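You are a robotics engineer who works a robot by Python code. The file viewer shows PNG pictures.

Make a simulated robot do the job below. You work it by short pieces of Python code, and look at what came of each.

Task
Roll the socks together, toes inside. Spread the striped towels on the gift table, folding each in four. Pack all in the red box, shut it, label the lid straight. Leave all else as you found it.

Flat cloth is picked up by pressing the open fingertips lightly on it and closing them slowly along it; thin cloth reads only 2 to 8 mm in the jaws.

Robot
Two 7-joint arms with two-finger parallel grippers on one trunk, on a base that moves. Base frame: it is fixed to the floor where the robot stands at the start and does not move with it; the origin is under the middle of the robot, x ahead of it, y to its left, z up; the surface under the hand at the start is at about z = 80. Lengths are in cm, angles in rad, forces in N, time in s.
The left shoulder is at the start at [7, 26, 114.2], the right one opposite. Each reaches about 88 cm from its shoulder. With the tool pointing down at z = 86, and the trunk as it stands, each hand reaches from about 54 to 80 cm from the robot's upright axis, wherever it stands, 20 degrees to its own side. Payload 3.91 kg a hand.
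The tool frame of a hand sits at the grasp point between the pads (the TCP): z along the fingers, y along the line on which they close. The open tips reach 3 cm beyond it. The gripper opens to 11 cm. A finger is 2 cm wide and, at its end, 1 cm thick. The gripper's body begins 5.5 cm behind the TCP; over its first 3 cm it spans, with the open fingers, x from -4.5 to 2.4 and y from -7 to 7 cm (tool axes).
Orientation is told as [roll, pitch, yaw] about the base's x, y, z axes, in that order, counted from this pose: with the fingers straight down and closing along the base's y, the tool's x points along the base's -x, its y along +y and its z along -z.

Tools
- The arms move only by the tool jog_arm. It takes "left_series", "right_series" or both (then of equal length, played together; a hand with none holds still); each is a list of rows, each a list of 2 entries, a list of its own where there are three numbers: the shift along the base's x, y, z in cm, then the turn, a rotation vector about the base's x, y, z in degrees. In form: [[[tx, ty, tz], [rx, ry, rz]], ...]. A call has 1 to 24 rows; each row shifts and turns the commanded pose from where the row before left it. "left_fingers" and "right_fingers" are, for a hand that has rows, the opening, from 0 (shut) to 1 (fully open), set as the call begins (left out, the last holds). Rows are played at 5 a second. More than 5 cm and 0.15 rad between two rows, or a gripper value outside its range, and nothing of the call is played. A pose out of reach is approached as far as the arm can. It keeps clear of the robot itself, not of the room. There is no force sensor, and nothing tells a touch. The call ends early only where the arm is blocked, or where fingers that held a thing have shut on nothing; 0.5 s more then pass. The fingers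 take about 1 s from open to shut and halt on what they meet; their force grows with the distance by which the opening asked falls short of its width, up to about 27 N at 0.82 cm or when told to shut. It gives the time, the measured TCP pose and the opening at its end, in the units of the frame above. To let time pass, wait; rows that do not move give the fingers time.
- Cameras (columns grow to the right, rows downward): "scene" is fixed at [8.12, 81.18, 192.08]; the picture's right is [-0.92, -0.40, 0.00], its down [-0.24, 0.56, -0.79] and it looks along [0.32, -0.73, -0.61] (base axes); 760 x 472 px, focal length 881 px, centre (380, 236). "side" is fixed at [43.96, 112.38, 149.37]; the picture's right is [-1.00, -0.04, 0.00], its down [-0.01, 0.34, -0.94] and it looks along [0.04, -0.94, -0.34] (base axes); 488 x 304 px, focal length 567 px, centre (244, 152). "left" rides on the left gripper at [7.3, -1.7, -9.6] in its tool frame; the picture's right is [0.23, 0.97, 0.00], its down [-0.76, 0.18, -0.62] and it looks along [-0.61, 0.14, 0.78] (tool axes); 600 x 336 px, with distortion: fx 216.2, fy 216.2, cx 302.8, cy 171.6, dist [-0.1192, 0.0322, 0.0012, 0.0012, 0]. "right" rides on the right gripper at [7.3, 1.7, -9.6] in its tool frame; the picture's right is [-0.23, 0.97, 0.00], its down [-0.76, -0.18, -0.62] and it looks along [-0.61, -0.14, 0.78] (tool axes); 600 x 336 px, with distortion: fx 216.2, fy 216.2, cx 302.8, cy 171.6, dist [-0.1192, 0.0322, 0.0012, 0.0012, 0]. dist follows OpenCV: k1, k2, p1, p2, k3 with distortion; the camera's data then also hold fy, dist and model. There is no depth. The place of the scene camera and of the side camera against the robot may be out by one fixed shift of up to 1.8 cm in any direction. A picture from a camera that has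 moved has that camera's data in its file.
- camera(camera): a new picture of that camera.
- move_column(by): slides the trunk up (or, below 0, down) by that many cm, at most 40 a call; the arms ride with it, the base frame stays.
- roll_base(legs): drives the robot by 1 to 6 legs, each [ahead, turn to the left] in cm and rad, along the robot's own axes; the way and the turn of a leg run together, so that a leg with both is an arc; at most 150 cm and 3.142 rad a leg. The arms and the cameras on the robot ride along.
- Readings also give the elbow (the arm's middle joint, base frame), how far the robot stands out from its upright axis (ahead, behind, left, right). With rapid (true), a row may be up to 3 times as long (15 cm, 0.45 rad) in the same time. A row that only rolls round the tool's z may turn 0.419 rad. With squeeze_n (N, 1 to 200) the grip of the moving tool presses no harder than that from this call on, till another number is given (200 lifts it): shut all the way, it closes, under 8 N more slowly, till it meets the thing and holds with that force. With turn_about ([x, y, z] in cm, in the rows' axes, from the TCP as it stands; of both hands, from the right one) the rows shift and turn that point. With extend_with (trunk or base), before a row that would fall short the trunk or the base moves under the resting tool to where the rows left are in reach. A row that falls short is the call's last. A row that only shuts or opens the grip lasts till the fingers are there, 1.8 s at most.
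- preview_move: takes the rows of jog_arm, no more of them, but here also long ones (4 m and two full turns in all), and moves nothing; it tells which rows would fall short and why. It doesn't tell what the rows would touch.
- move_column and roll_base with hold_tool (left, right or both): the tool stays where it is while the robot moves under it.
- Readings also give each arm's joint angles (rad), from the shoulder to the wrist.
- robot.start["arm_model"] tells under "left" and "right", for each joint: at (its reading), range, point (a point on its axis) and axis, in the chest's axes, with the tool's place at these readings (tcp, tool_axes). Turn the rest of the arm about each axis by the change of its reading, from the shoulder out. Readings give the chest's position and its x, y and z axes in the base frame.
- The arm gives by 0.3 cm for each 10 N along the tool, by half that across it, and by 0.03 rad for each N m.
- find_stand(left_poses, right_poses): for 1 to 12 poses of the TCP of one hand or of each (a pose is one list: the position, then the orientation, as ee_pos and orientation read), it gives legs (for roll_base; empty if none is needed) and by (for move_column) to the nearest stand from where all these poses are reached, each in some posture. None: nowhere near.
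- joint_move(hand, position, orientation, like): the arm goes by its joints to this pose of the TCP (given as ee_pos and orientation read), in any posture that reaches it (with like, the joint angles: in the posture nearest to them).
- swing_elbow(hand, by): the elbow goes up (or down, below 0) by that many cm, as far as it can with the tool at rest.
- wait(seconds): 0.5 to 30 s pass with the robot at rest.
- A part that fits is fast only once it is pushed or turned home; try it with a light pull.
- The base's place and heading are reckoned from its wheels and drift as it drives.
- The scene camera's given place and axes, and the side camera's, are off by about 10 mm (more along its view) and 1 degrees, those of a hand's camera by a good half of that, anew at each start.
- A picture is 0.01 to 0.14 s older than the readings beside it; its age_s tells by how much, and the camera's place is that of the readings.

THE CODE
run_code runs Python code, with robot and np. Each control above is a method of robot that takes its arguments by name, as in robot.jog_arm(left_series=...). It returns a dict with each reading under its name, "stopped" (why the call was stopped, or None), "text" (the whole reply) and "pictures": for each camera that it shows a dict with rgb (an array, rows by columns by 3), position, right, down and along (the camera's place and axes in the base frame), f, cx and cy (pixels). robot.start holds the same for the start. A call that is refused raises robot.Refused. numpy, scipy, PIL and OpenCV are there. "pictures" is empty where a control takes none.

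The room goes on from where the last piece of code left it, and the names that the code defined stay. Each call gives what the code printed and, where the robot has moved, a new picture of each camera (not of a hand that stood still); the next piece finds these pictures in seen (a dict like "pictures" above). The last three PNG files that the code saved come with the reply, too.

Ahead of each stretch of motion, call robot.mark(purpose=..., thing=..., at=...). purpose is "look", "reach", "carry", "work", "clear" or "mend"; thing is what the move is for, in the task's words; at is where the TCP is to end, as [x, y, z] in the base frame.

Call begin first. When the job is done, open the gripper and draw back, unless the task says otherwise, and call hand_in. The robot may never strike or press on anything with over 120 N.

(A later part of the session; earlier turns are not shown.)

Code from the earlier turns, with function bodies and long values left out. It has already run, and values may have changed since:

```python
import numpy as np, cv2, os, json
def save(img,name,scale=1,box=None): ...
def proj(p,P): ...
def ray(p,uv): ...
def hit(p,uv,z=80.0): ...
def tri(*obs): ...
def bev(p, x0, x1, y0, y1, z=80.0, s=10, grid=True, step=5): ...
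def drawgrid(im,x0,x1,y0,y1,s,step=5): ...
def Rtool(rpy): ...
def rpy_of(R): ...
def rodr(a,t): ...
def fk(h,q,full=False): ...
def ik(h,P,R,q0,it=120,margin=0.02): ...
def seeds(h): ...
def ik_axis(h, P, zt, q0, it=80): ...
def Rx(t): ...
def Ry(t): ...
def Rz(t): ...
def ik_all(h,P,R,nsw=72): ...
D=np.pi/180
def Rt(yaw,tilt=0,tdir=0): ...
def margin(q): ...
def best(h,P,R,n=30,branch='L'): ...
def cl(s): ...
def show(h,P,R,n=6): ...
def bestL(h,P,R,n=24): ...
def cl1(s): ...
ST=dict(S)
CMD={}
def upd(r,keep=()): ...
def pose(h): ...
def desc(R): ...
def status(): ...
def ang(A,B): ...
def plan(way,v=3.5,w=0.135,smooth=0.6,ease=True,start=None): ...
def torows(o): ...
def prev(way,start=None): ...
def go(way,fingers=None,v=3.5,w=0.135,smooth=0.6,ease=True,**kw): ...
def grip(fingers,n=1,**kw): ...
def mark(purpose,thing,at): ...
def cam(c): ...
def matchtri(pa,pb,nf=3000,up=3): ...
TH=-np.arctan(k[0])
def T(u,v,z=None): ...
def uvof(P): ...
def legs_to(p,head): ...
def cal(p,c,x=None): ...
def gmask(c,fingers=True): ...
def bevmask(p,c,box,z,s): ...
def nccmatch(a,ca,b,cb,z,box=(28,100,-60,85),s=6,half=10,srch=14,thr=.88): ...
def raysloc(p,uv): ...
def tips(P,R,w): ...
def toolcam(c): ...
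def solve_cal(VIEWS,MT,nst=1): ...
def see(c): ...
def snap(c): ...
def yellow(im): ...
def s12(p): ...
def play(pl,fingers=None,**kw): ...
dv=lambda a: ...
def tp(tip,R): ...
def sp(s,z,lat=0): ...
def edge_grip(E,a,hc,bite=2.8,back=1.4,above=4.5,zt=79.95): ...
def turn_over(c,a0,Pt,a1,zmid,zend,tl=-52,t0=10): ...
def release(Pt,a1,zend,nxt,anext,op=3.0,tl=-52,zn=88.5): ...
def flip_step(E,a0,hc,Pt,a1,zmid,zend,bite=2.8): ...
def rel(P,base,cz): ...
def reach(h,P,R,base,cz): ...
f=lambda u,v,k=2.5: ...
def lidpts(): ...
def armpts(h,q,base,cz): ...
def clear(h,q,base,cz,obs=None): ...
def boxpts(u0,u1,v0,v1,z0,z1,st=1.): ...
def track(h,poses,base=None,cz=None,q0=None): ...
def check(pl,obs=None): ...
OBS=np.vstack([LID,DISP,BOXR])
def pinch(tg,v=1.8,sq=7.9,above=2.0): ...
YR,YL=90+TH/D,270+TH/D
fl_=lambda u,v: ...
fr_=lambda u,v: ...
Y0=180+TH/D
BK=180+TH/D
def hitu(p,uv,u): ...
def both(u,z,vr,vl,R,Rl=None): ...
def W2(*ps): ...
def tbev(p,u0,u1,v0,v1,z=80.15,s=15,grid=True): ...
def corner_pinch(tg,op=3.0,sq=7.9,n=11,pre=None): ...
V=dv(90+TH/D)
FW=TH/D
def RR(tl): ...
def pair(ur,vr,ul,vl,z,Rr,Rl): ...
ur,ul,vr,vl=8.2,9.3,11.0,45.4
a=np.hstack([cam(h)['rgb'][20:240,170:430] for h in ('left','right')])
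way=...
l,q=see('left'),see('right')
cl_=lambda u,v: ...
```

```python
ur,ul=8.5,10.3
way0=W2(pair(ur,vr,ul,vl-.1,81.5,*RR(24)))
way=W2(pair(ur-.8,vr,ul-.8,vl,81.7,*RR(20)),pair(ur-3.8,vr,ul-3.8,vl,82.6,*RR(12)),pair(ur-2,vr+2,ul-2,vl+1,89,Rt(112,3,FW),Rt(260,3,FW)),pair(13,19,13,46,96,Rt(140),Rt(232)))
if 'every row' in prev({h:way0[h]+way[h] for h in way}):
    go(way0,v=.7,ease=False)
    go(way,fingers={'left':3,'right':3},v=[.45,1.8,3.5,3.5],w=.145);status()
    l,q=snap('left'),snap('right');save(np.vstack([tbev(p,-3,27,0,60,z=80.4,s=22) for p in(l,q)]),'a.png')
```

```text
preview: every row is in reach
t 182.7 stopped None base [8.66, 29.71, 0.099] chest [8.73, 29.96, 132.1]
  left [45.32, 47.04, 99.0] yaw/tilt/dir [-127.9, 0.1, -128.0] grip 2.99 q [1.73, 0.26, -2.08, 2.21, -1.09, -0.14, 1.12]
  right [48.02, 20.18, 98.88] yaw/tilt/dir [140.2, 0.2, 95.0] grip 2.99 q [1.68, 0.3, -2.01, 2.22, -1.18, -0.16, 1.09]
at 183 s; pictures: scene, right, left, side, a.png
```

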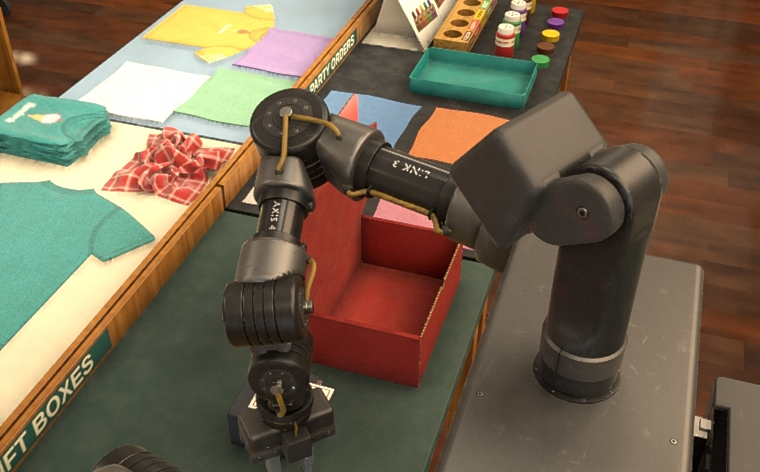

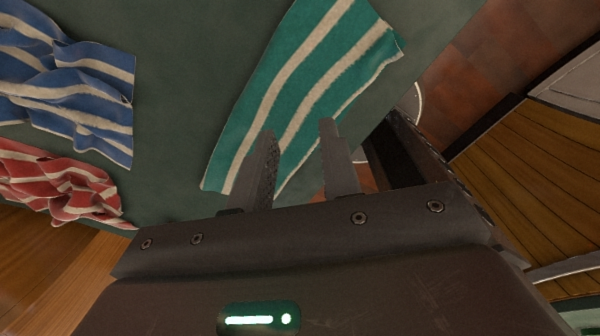

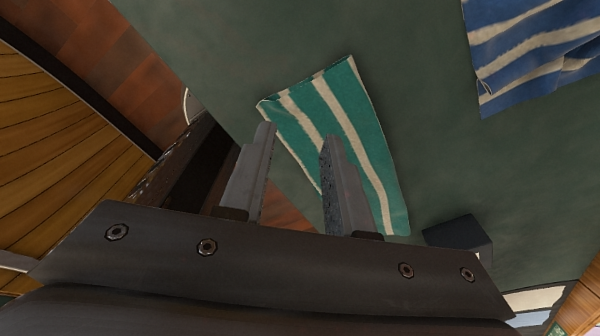

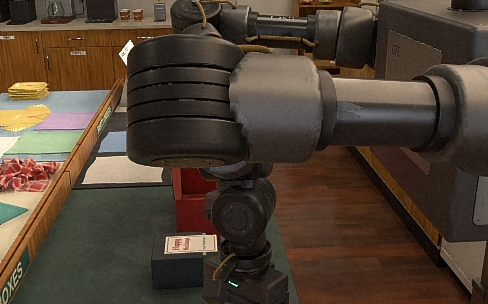

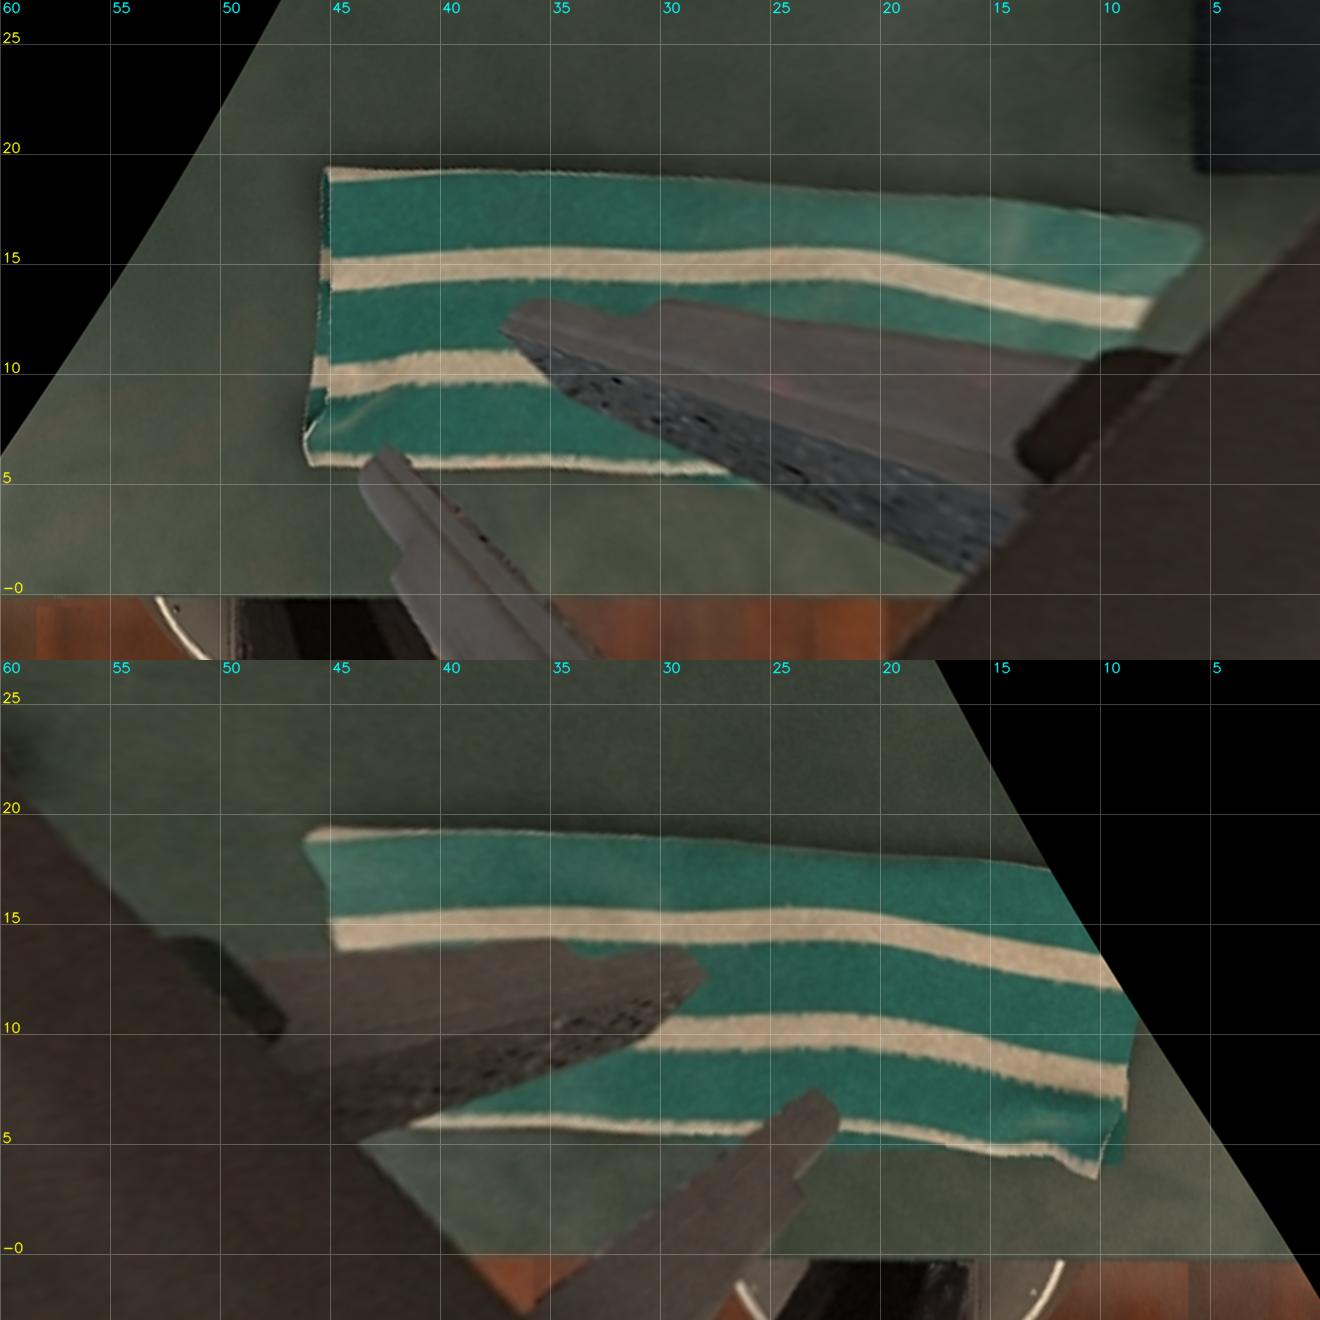

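```python
LF=90+TH/D;RG=-90+TH/D   # horizontal directions: left, right along the table
Rg=Rt(Y0+2,3.5,RG)
way={'right':[tp(T(13,34,92),Rt(172)),tp(T(12.6,44.3,83),Rg),tp(T(12.6,44.3,80.08),Rg)],
     'left':[tp(T(22,58,99),Rt(255)),tp(T(28,62,99),Rt(YL)),(None,None)]}
if 'every row' in prev(way):
    mark('reach','green striped towel',way['right'][-1][0])
    go(way,fingers={'right':4.4},v=[4,3.8,1.6],w=.145);print((pose('right')[0]-CMD['right'][0]).round(2))
    p,R=CMD['right'];play({'right':[(p+np.r_[-1.4*V*i/6,0],R) for i in range(7)]},{'right':0},squeeze_n=7.9);status()
    save(cam('right')['rgb'],'a.png',4,(150,10,450,230));save(cam('left')['rgb'],'b.png',2.5)
```

```text
preview: right hand would fall short: row 3 (row 3: the arm would meet the robot's body; short by 1.8 cm and 0.0 rad; no clear posture reaches the last pose from here; it does with the tool turned by [0.524, 0.07, 0.0] rad about the base axes; with extend_with the robot looks for a place from which the rows are in reach)
at 183 s; pictures: scene, side
```

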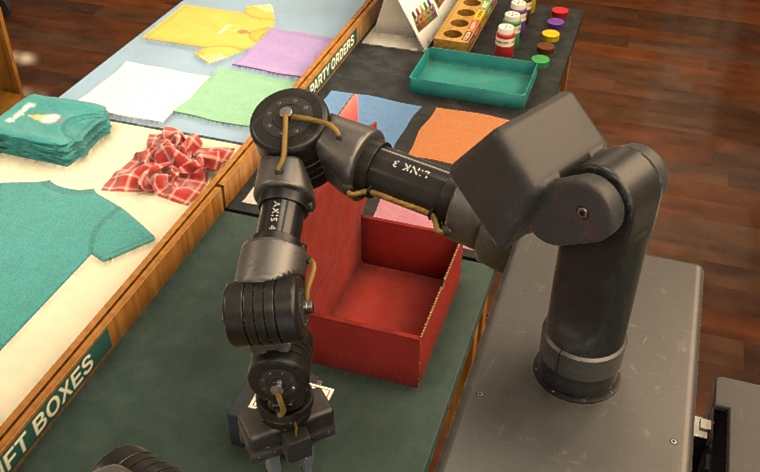

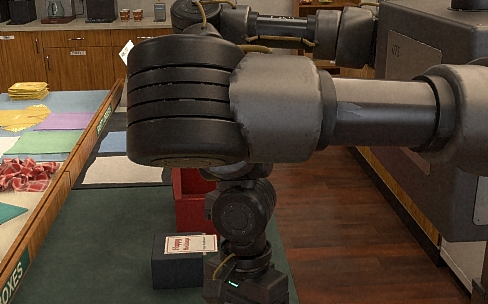

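```python
b=ST['robot x, y, heading']
for cz in (120,124,128):
    o=[]
    for h,v,yw in(('right',19,Y0),('left',41,Y0)):
        for u,z,tl in((50,120,35),(50,120,20),(28,100,15),(5,80,0),(41,80,0),(43,80,0)):
            P,R=tp(T(u,v,z),Rt(yw,tl,FW));o.append(reach(h,P,R,b,cz))
    print(cz,o)
for dz in (4,8):
    w2={h:[(None if P is None else P+[0,0,dz],R) for P,R in way[h]] for h in way};prev(w2)
```

```text
120 [0.39, -1.0, 0.41, 0.13, 0.31, 0.12, 0.36, -1.0, 0.41, 0.21, 0.23, -1.0]
124 [0.41, 0.03, 0.41, 0.22, 0.29, -1.0, 0.4, -1.0, 0.41, 0.3, 0.1, -1.0]
128 [0.41, 0.23, 0.41, 0.32, 0.07, -1.0, 0.41, 0.11, 0.41, 0.34, -1.0, -1.0]
preview: every row is in reach
preview: every row is in reach
at 183 s; pictures: scene, side
```

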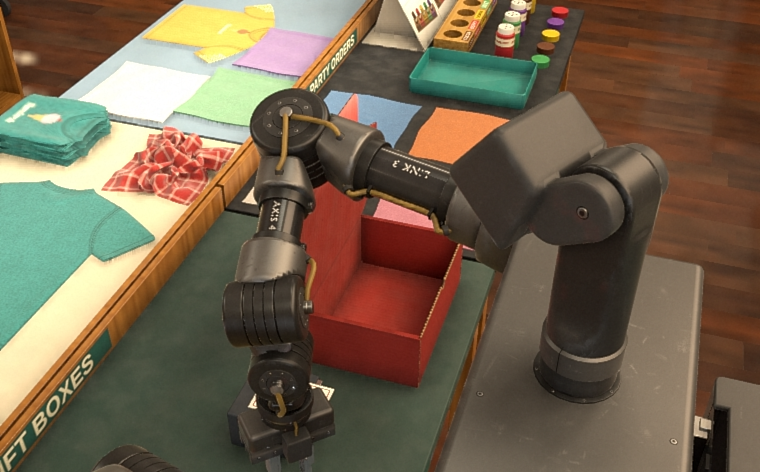

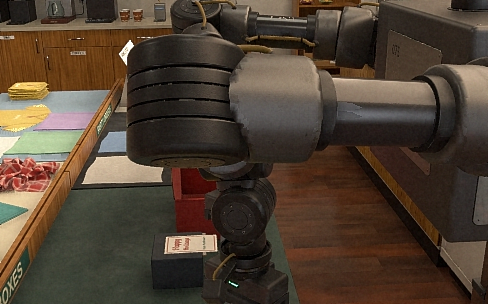

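```python
mark('reach','green striped towel',T(12.6,44.3,83))
upd(robot.move_column(by=-8))
way={'right':[tp(T(13,34,88),Rt(172)),tp(T(12.6,44.3,83.5),Rg),tp(T(12.6,44.3,80.08),Rg)],
     'left':[tp(T(22,57,95),Rt(255)),tp(T(28,63,97),Rt(YL)),(None,None)]}
if 'every row' in prev(way):
    go(way,fingers={'right':4.4},v=[4,3.8,1.6],w=.145);print((pose('right')[0]-CMD['right'][0]).round(2))
    p,R=CMD['right'];play({'right':[(p+np.r_[-1.4*V*i/6,0],R) for i in range(7)]},{'right':0},squeeze_n=7.9);status()
    save(cam('right')['rgb'],'a.png',4,(150,10,450,230));save(cam('left')['rgb'],'b.png',2.5)
```

```text
preview: every row is in reach
[-0.01  0.03  0.09]
t 188.6 stopped None base [8.66, 29.71, 0.099] chest [8.72, 29.99, 124.25]
  left [58.55, 65.55, 99.98] yaw/tilt/dir [-84.2, 0.1, 96.0] grip 2.99 q [1.94, 0.64, -2.14, 1.77, -1.18, 0.22, 1.1]
  right [45.24, 44.18, 83.1] yaw/tilt/dir [-171.7, 3.5, -84.0] grip 2.58 q [1.41, -0.37, -1.94, 1.4, -1.3, -0.08, 0.17]
at 190 s; pictures: scene, right, left, side, a.png, b.png
```

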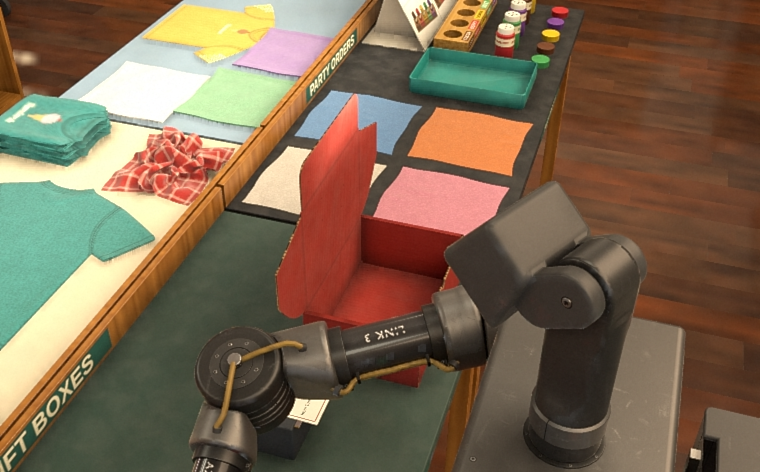

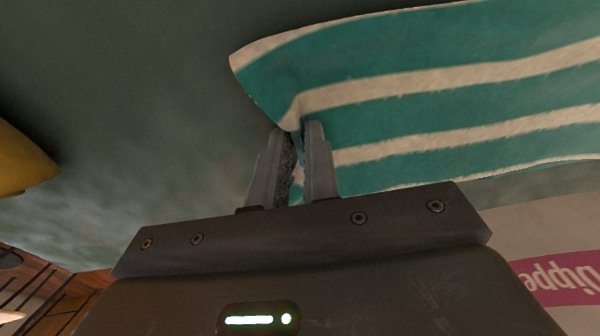

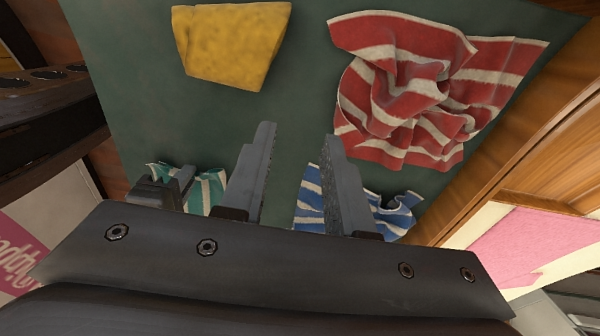

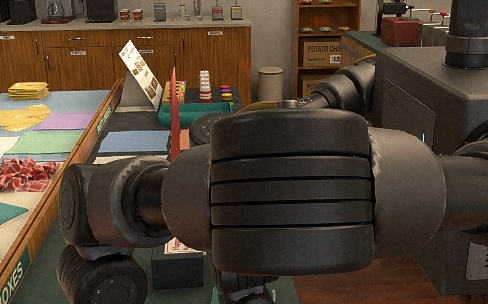

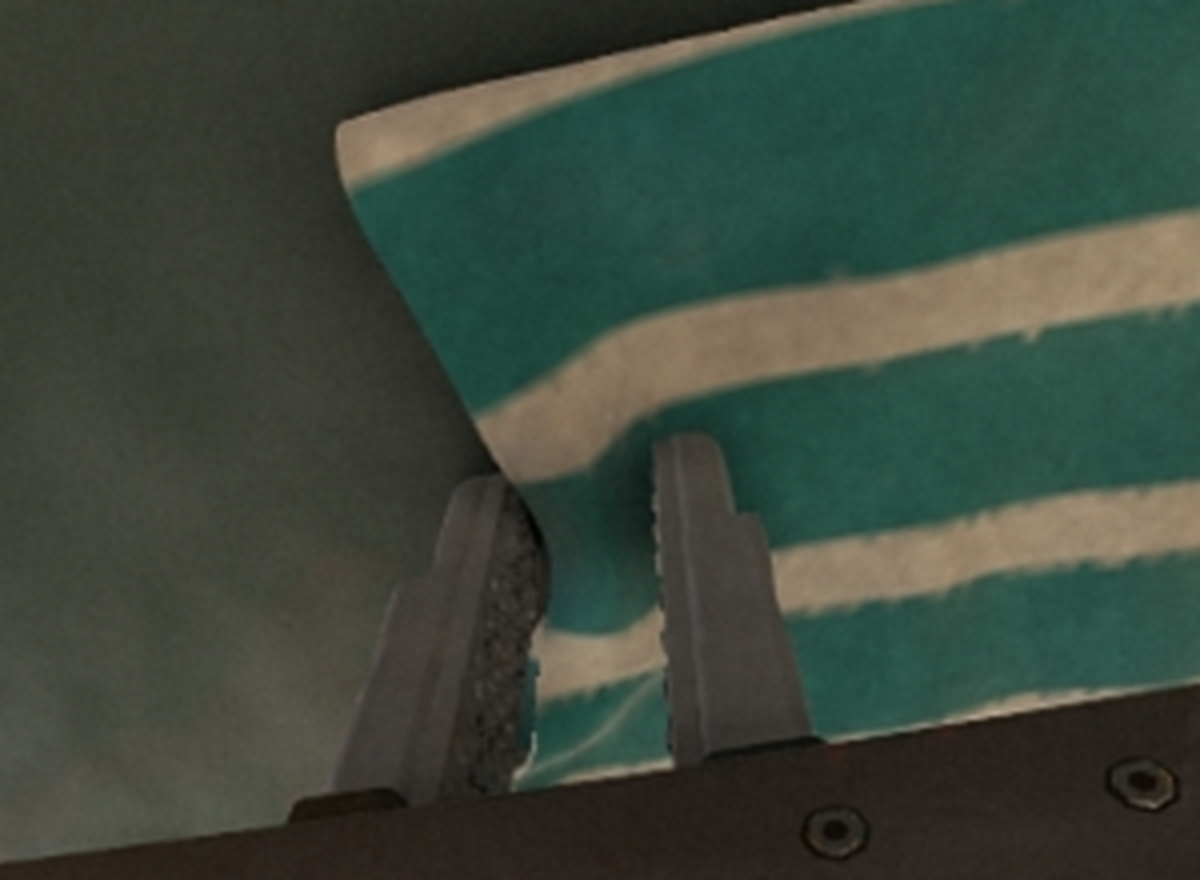

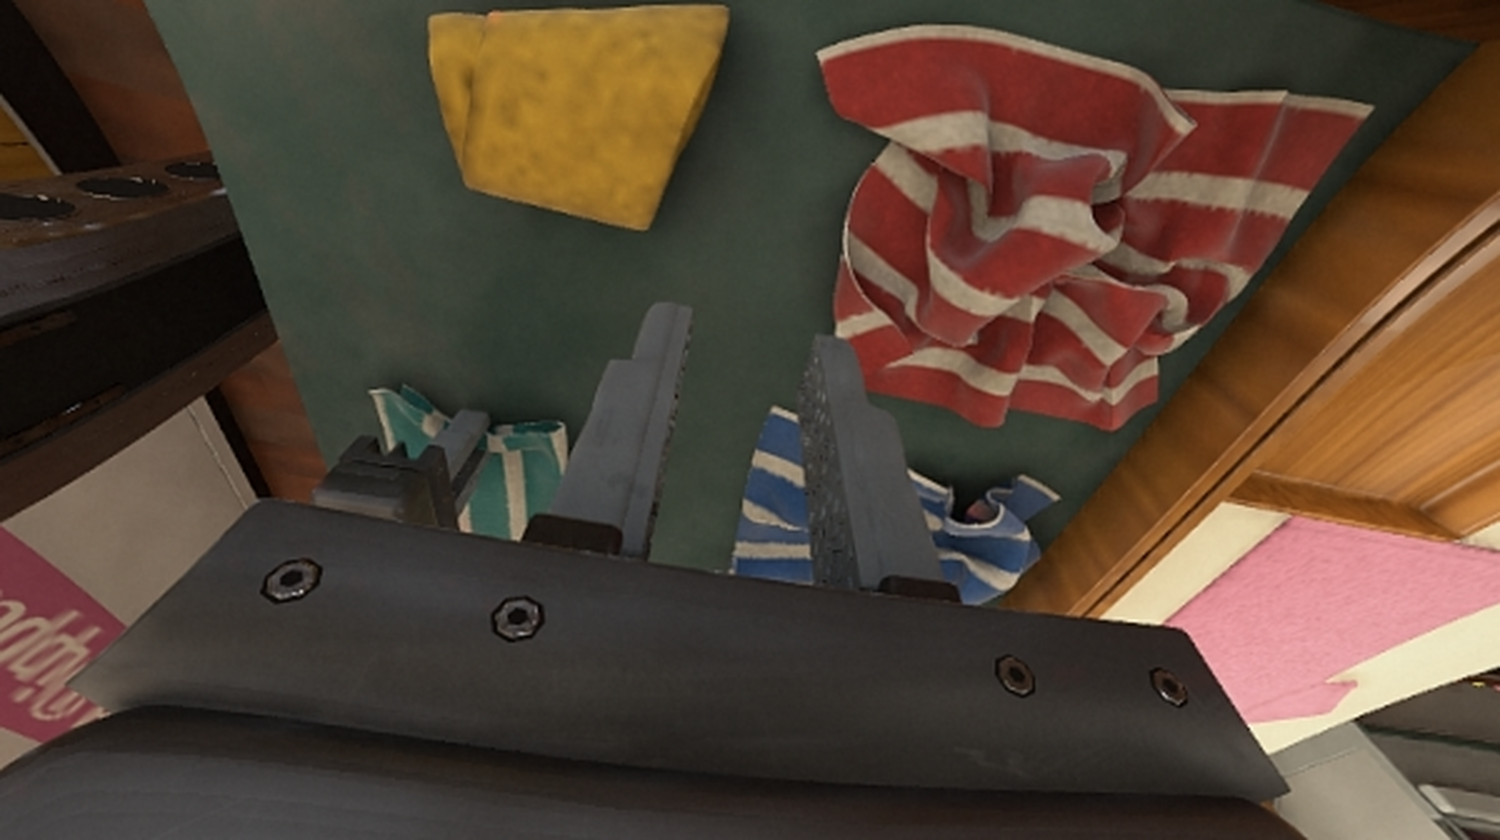

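```python
grip({'right':0},squeeze_n=7.9);status()
save(cam('right')['rgb'],'a.png',4,(150,10,450,230));save(cam('left')['rgb'],'b.png',8,(130,140,250,220))
```

```text
t 190.7 stopped None base [8.66, 29.71, 0.099] chest [8.72, 30.01, 124.24]
  left [58.54, 65.58, 99.96] yaw/tilt/dir [-84.2, 0.1, 96.0] grip 2.99 q [1.94, 0.64, -2.14, 1.77, -1.18, 0.22, 1.1]
  right [45.22, 44.19, 83.13] yaw/tilt/dir [-171.7, 3.8, -82.0] grip 0.64 q [1.41, -0.37, -1.95, 1.4, -1.3, -0.08, 0.18]
at 191 s; pictures: scene, side, a.png, b.png
```

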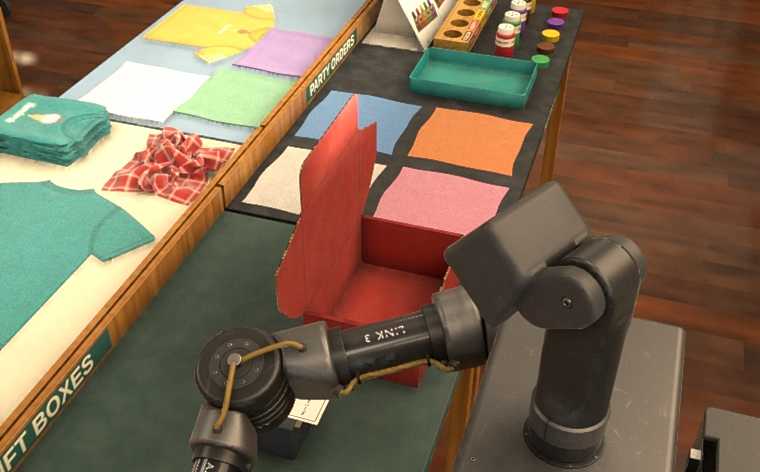

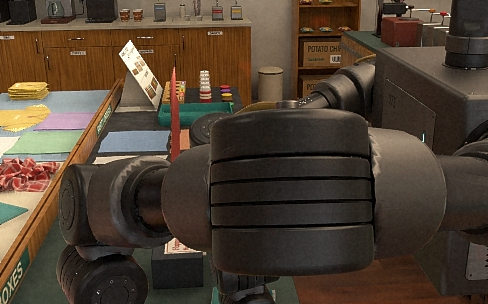

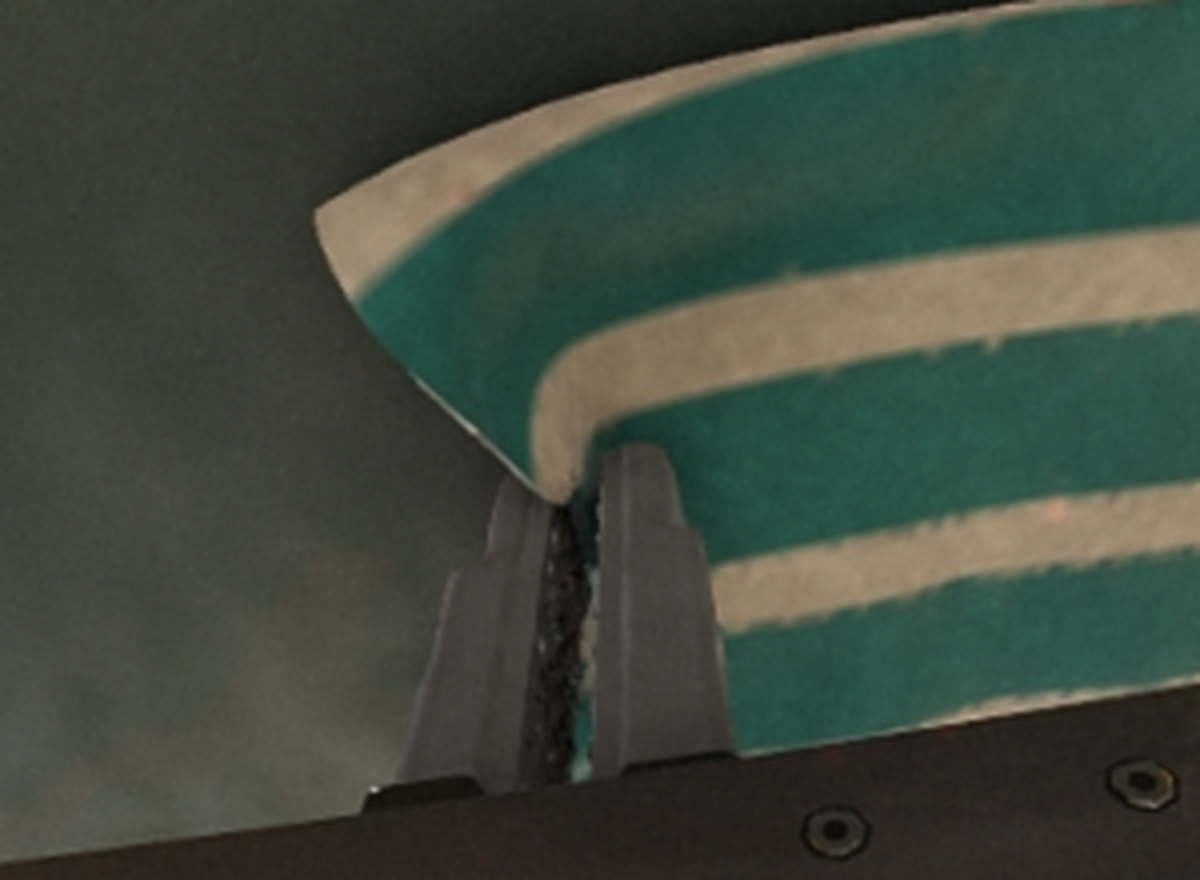

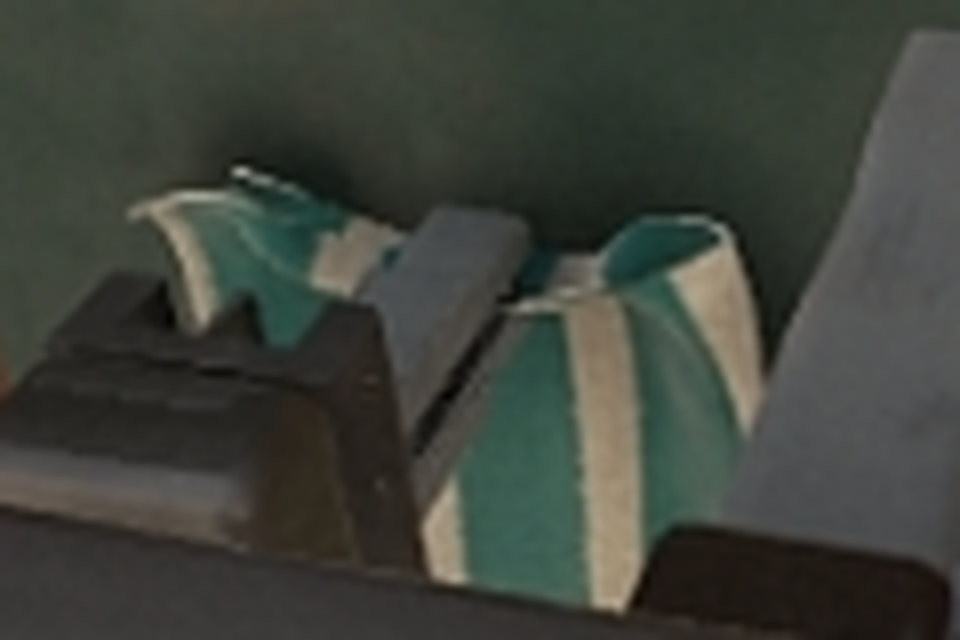

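```python
def RL(tl,yw=2): return Rt(Y0+yw,tl,LF)
way={'right':[tp(T(12.5,41,83.5),RL(0)),tp(T(12.1,34,91),RL(8)),tp(T(11.7,27.3,94.3),RL(15)),tp(T(11.2,19,89.5),RL(22)),tp(T(10.9,14,84.3),RL(26))]}
pl=plan(way,v=[1.8,3,3,3,2.4]);check(pl)
if 'every row' in prev(way):
    mark('work','green striped towel',T(10.8,11,84))
    play(pl,{'right':0},squeeze_n=22);status()
    q=snap('right');save(q['rgb'],'a.png',4,(150,10,450,230));save(tbev(q,-2,24,0,36,z=80.3,s=30),'b.png')
```

```text
right rows 16 hand clearance 2.8 arm axis clearance 10.3 ik ok True
preview: every row is in reach
t 194.4 stopped None base [8.66, 29.71, 0.099] chest [8.74, 30.02, 124.22]
  left [58.56, 65.59, 99.95] yaw/tilt/dir [-84.2, 0.1, 96.0] grip 2.99 q [1.95, 0.64, -2.14, 1.78, -1.18, 0.22, 1.1]
  right [46.71, 13.81, 86.96] yaw/tilt/dir [-172.2, 25.7, 96.0] grip 0.49 q [1.29, 0.9, -1.78, 2.26, -0.89, -0.26, -0.43]
at 194 s; pictures: scene, right, side, a.png, b.png
```

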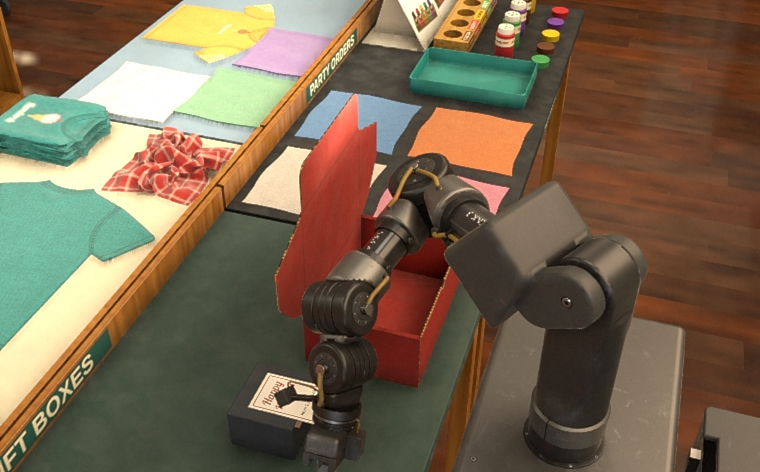

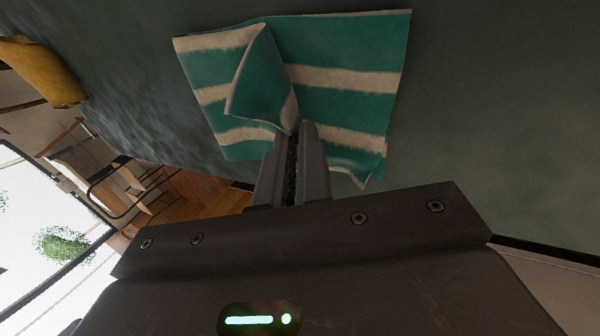

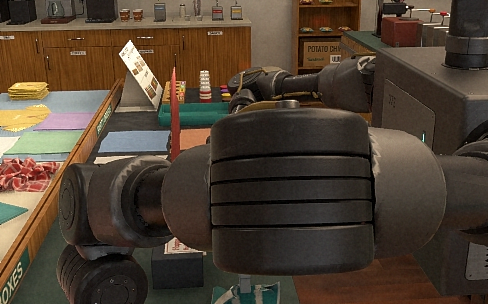

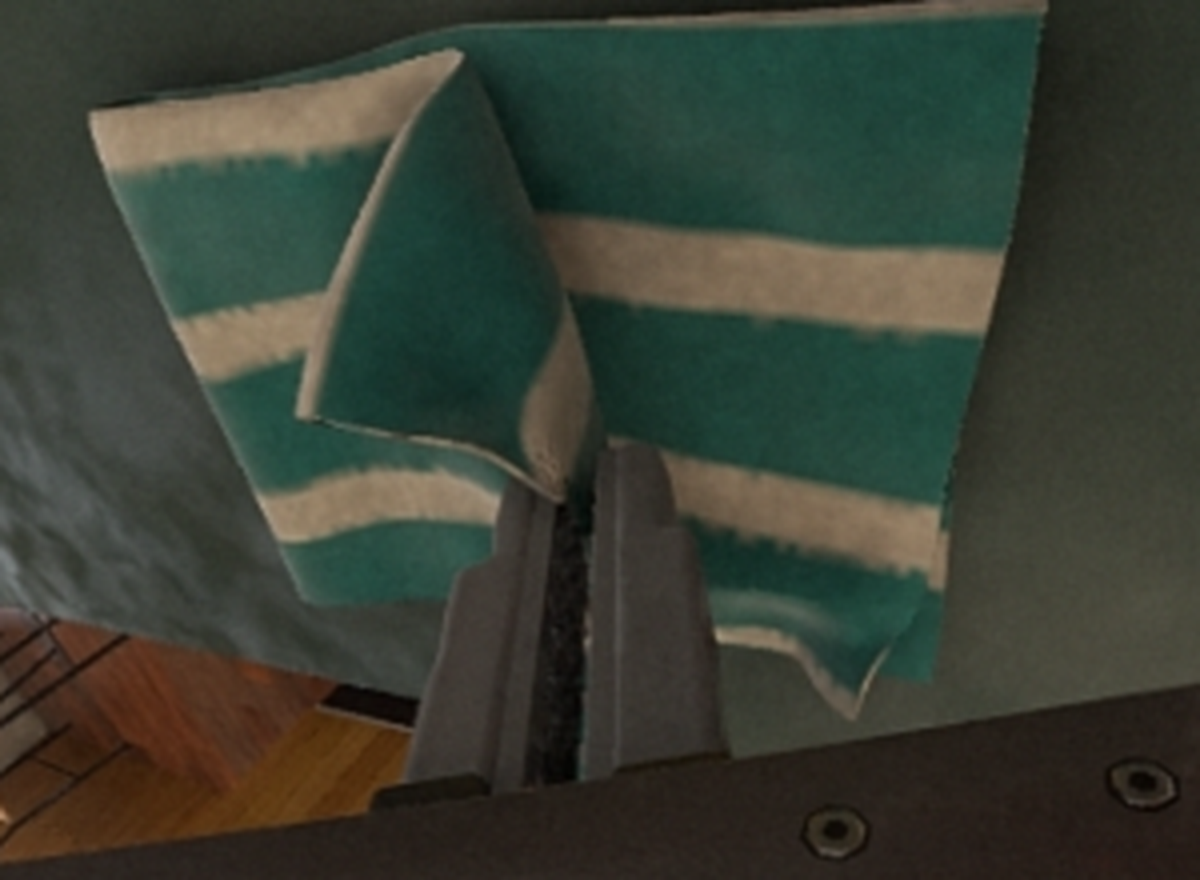

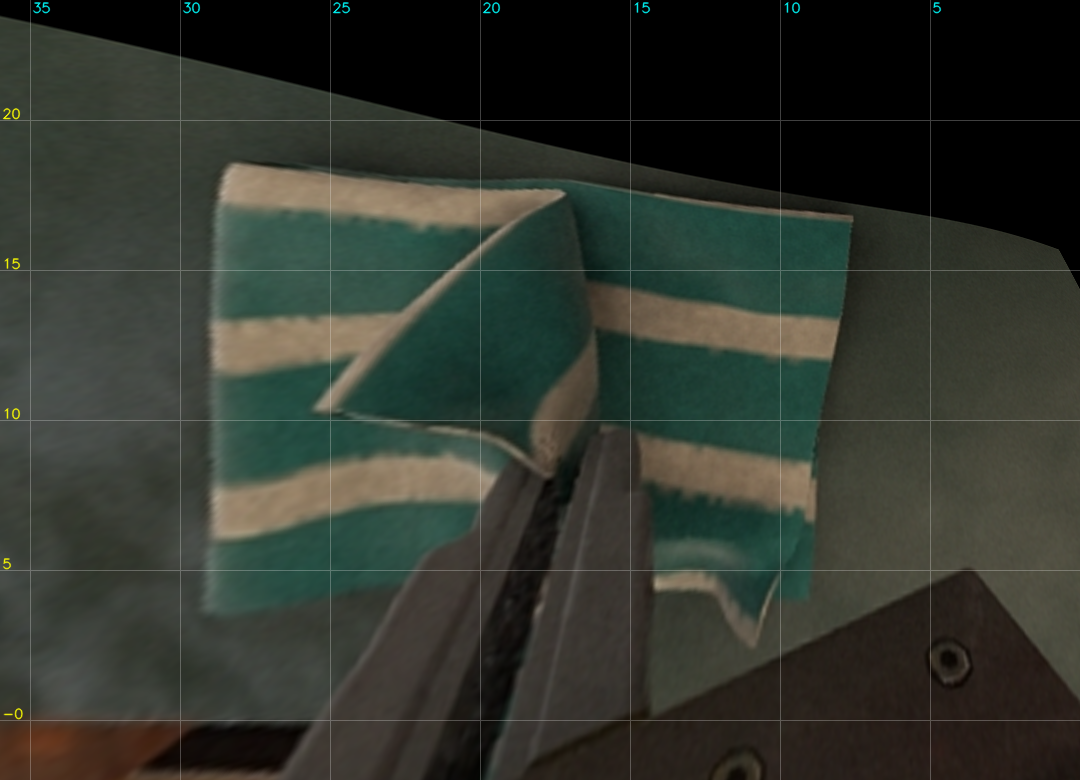

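```python
go({'right':[tp(T(10.8,11.7,81.8),RL(30))]},v=1.4,ease=False)
mark('clear','green striped towel',T(11,11,94))
way={'right':[tp(T(10.8,11.0,82.1),RL(29)),tp(T(10.8,8,83.4),RL(22)),tp(T(11.5,9,90),RL(4))]}
pl=plan(way,v=[.4,1.8,3.2]);check(pl);play(pl,{'right':3.2});status()
q=snap('right');save(q['rgb'],'a.png',4,(120,0,420,220));save(tbev(q,-2,24,0,36,z=80.7,s=30),'b.png')
```

```text
right rows 7 hand clearance 1.9 arm axis clearance 7.2 ik ok True
t 197.6 stopped None base [8.66, 29.71, 0.099] chest [8.73, 29.94, 124.22]
  left [58.55, 65.49, 99.99] yaw/tilt/dir [-84.2, 0.1, 96.0] grip 2.99 q [1.95, 0.64, -2.14, 1.78, -1.18, 0.22, 1.1]
  right [47.77, 9.82, 92.99] yaw/tilt/dir [-172.1, 3.7, 92.0] grip 3.19 q [1.66, 0.7, -1.93, 2.39, -1.25, -0.18, 0.04]
at 198 s; pictures: scene, right, side, a.png, b.png
```

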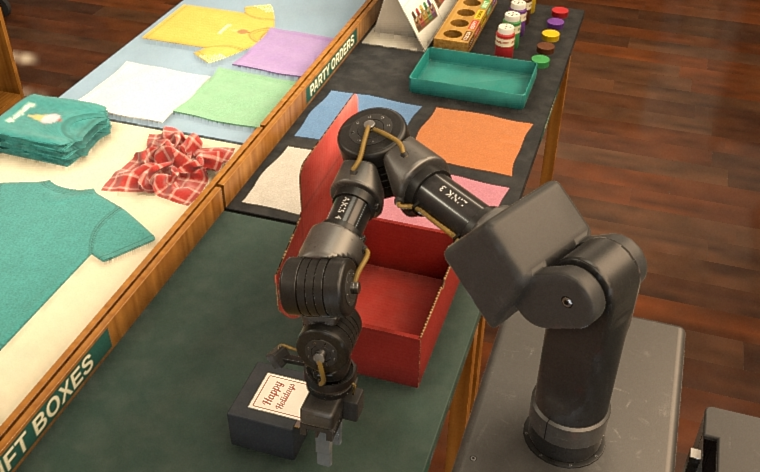

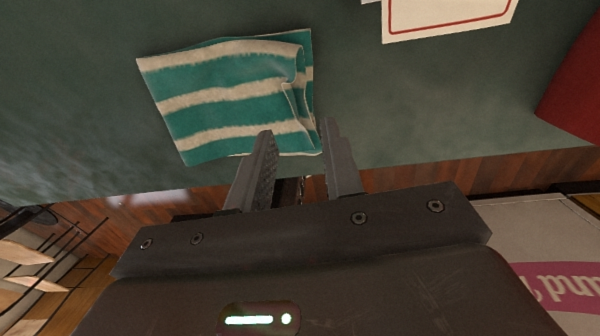

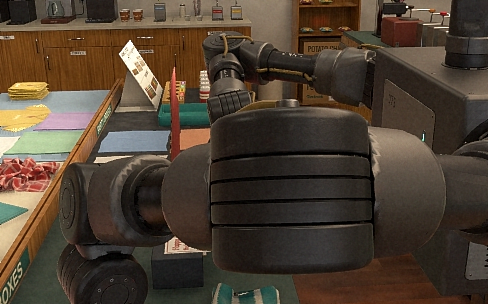

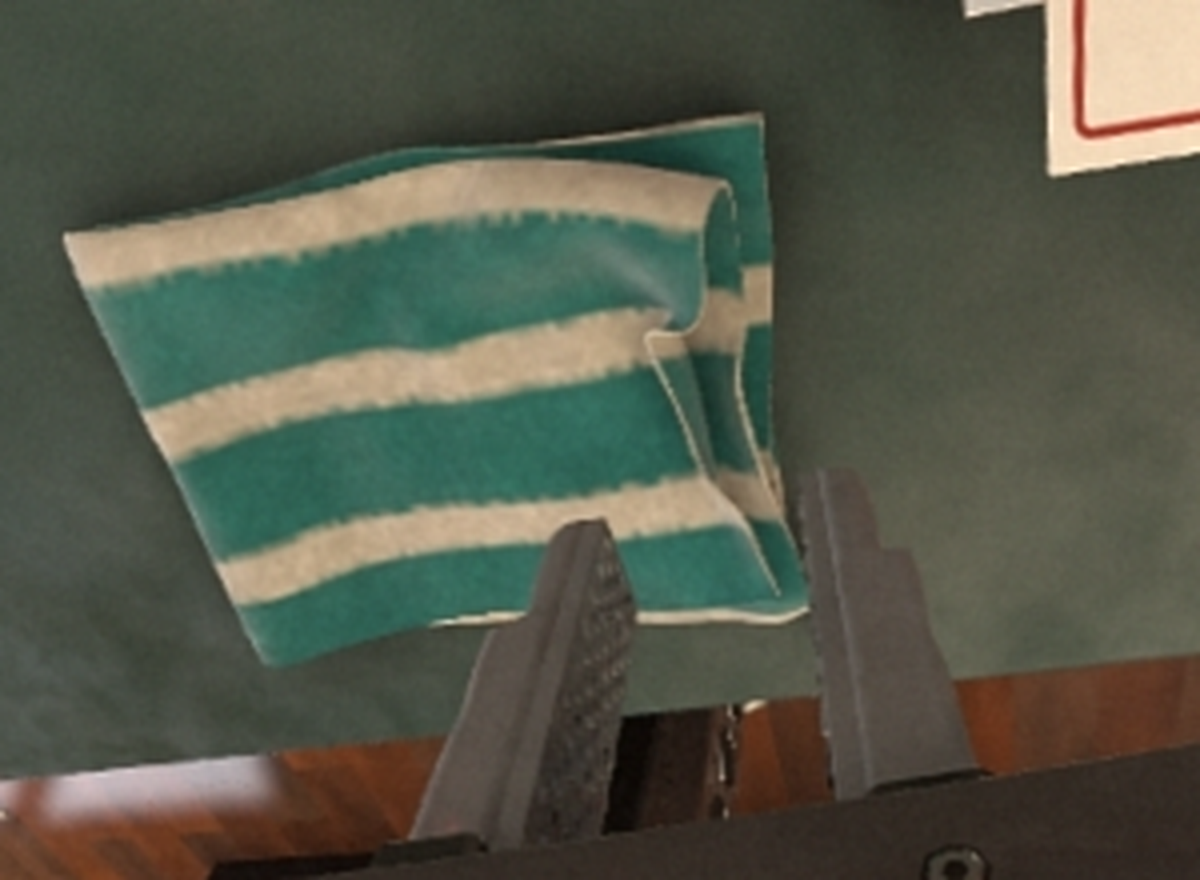

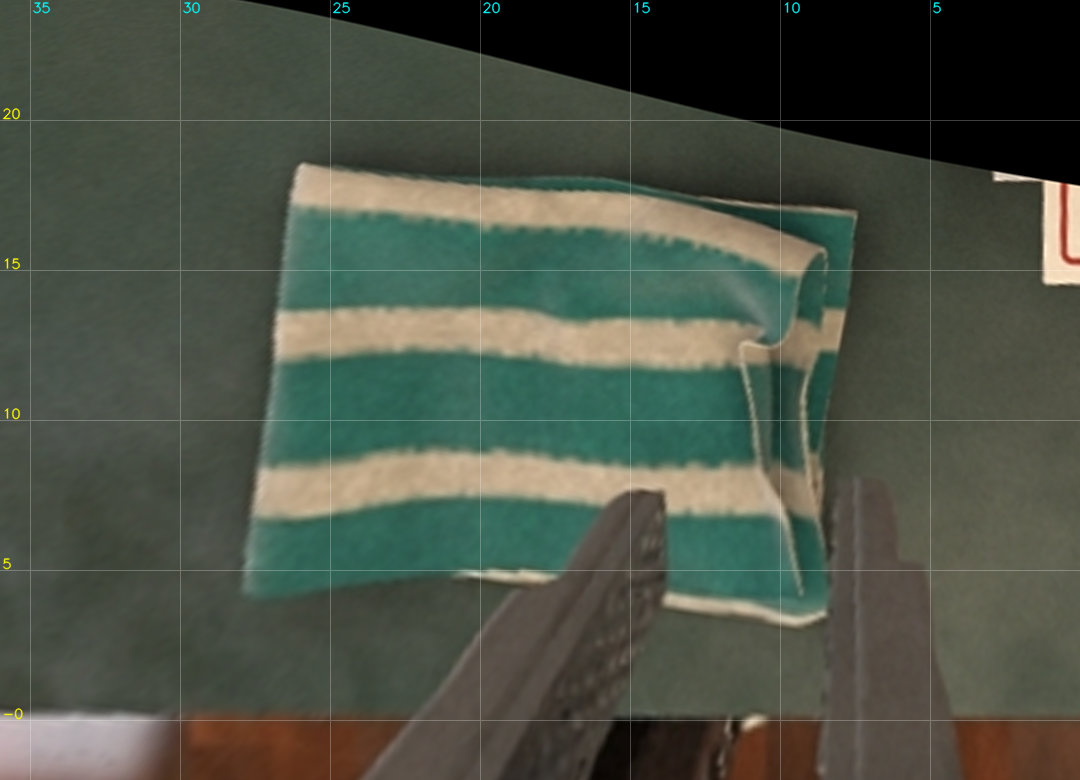

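```python
import inspect
status()
L=snap('left'); R_=snap('right')
save(L['rgb'],'l.png',2.5); save(R_['rgb'],'r.png',2.5)
```

```text
t 197.6 stopped None base [8.66, 29.71, 0.099] chest [8.73, 29.94, 124.22]
  left [58.55, 65.49, 99.99] yaw/tilt/dir [-84.2, 0.1, 96.0] grip 2.99 q [1.95, 0.64, -2.14, 1.78, -1.18, 0.22, 1.1]
  right [47.77, 9.82, 92.99] yaw/tilt/dir [-172.1, 3.7, 92.0] grip 3.19 q [1.66, 0.7, -1.93, 2.39, -1.25, -0.18, 0.04]
at 198 s; pictures: l.png, r.png
```

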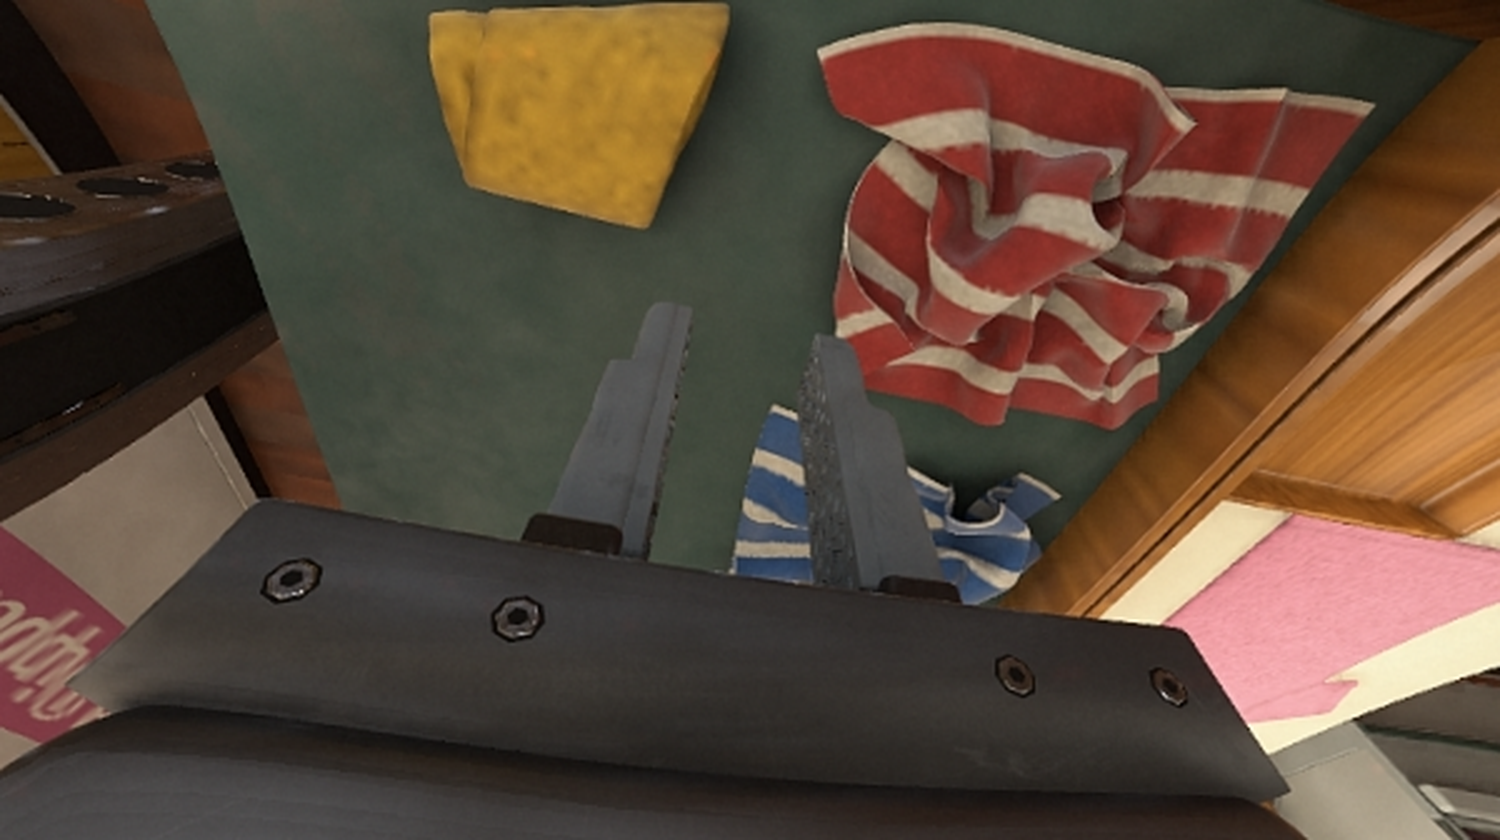

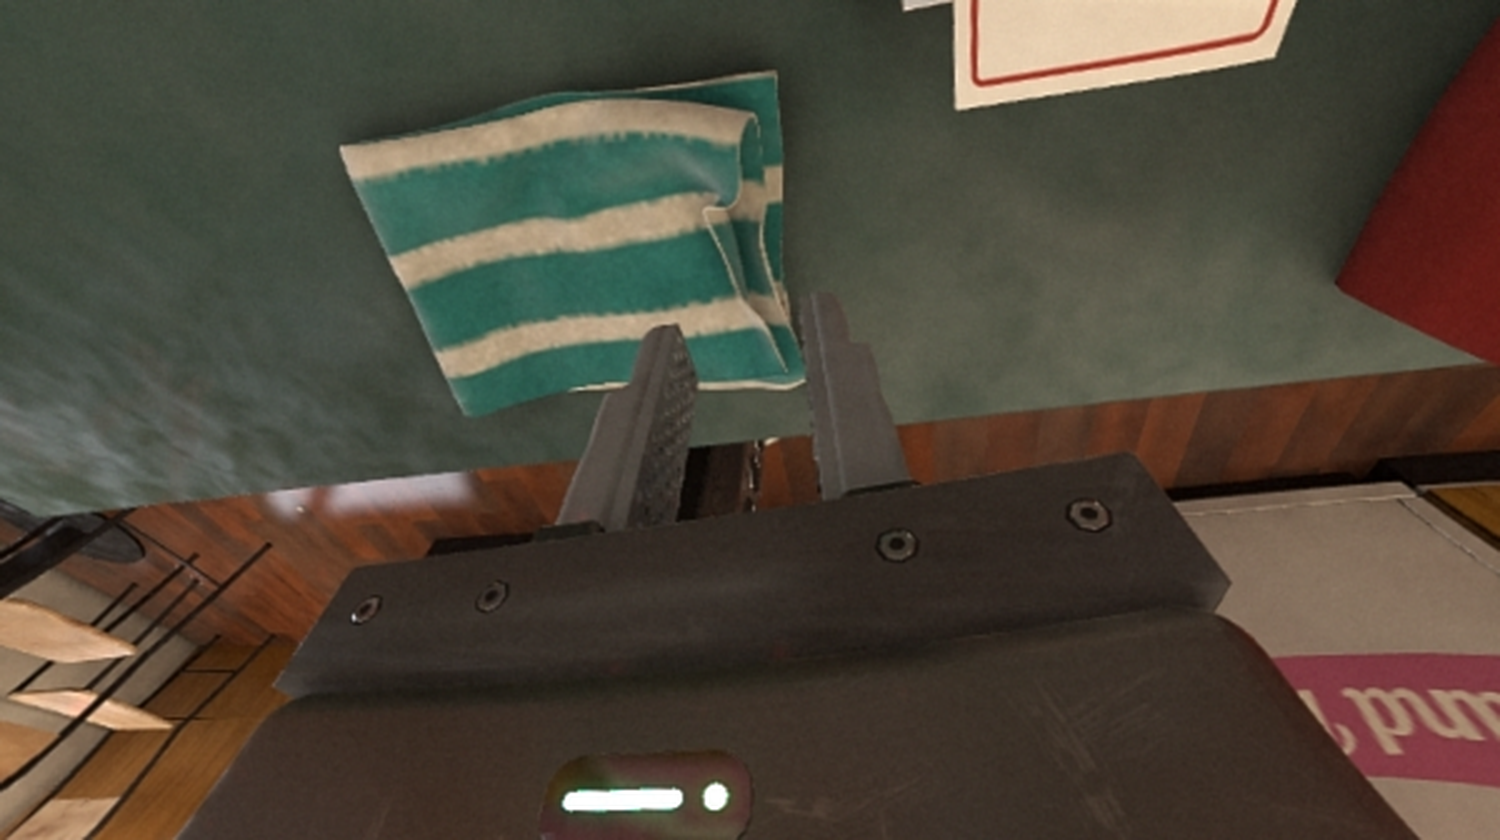

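```python
print(FW,BK,LF,RG,Y0,YR,YL,OBS)
save(tbev(R_,-3,32,-12,35,z=80.8,s=22),'b.png')
```

```text
5.977686649354453 185.97768664935444 95.97768664935445 -84.02231335064555 185.97768664935444 95.97768664935445 275.97768664935444 [[ 68.78016128 -52.24533977  91.        ]
 [ 68.78016128 -52.24533977  92.        ]
 [ 68.78016128 -52.24533977  93.        ]
 ...
 [ 63.78943053 -13.95688779  91.4       ]
 [ 64.760313   -13.8552262   91.        ]
 [ 64.760313   -13.8552262   91.4       ]]
at 198 s; pictures: b.png
```

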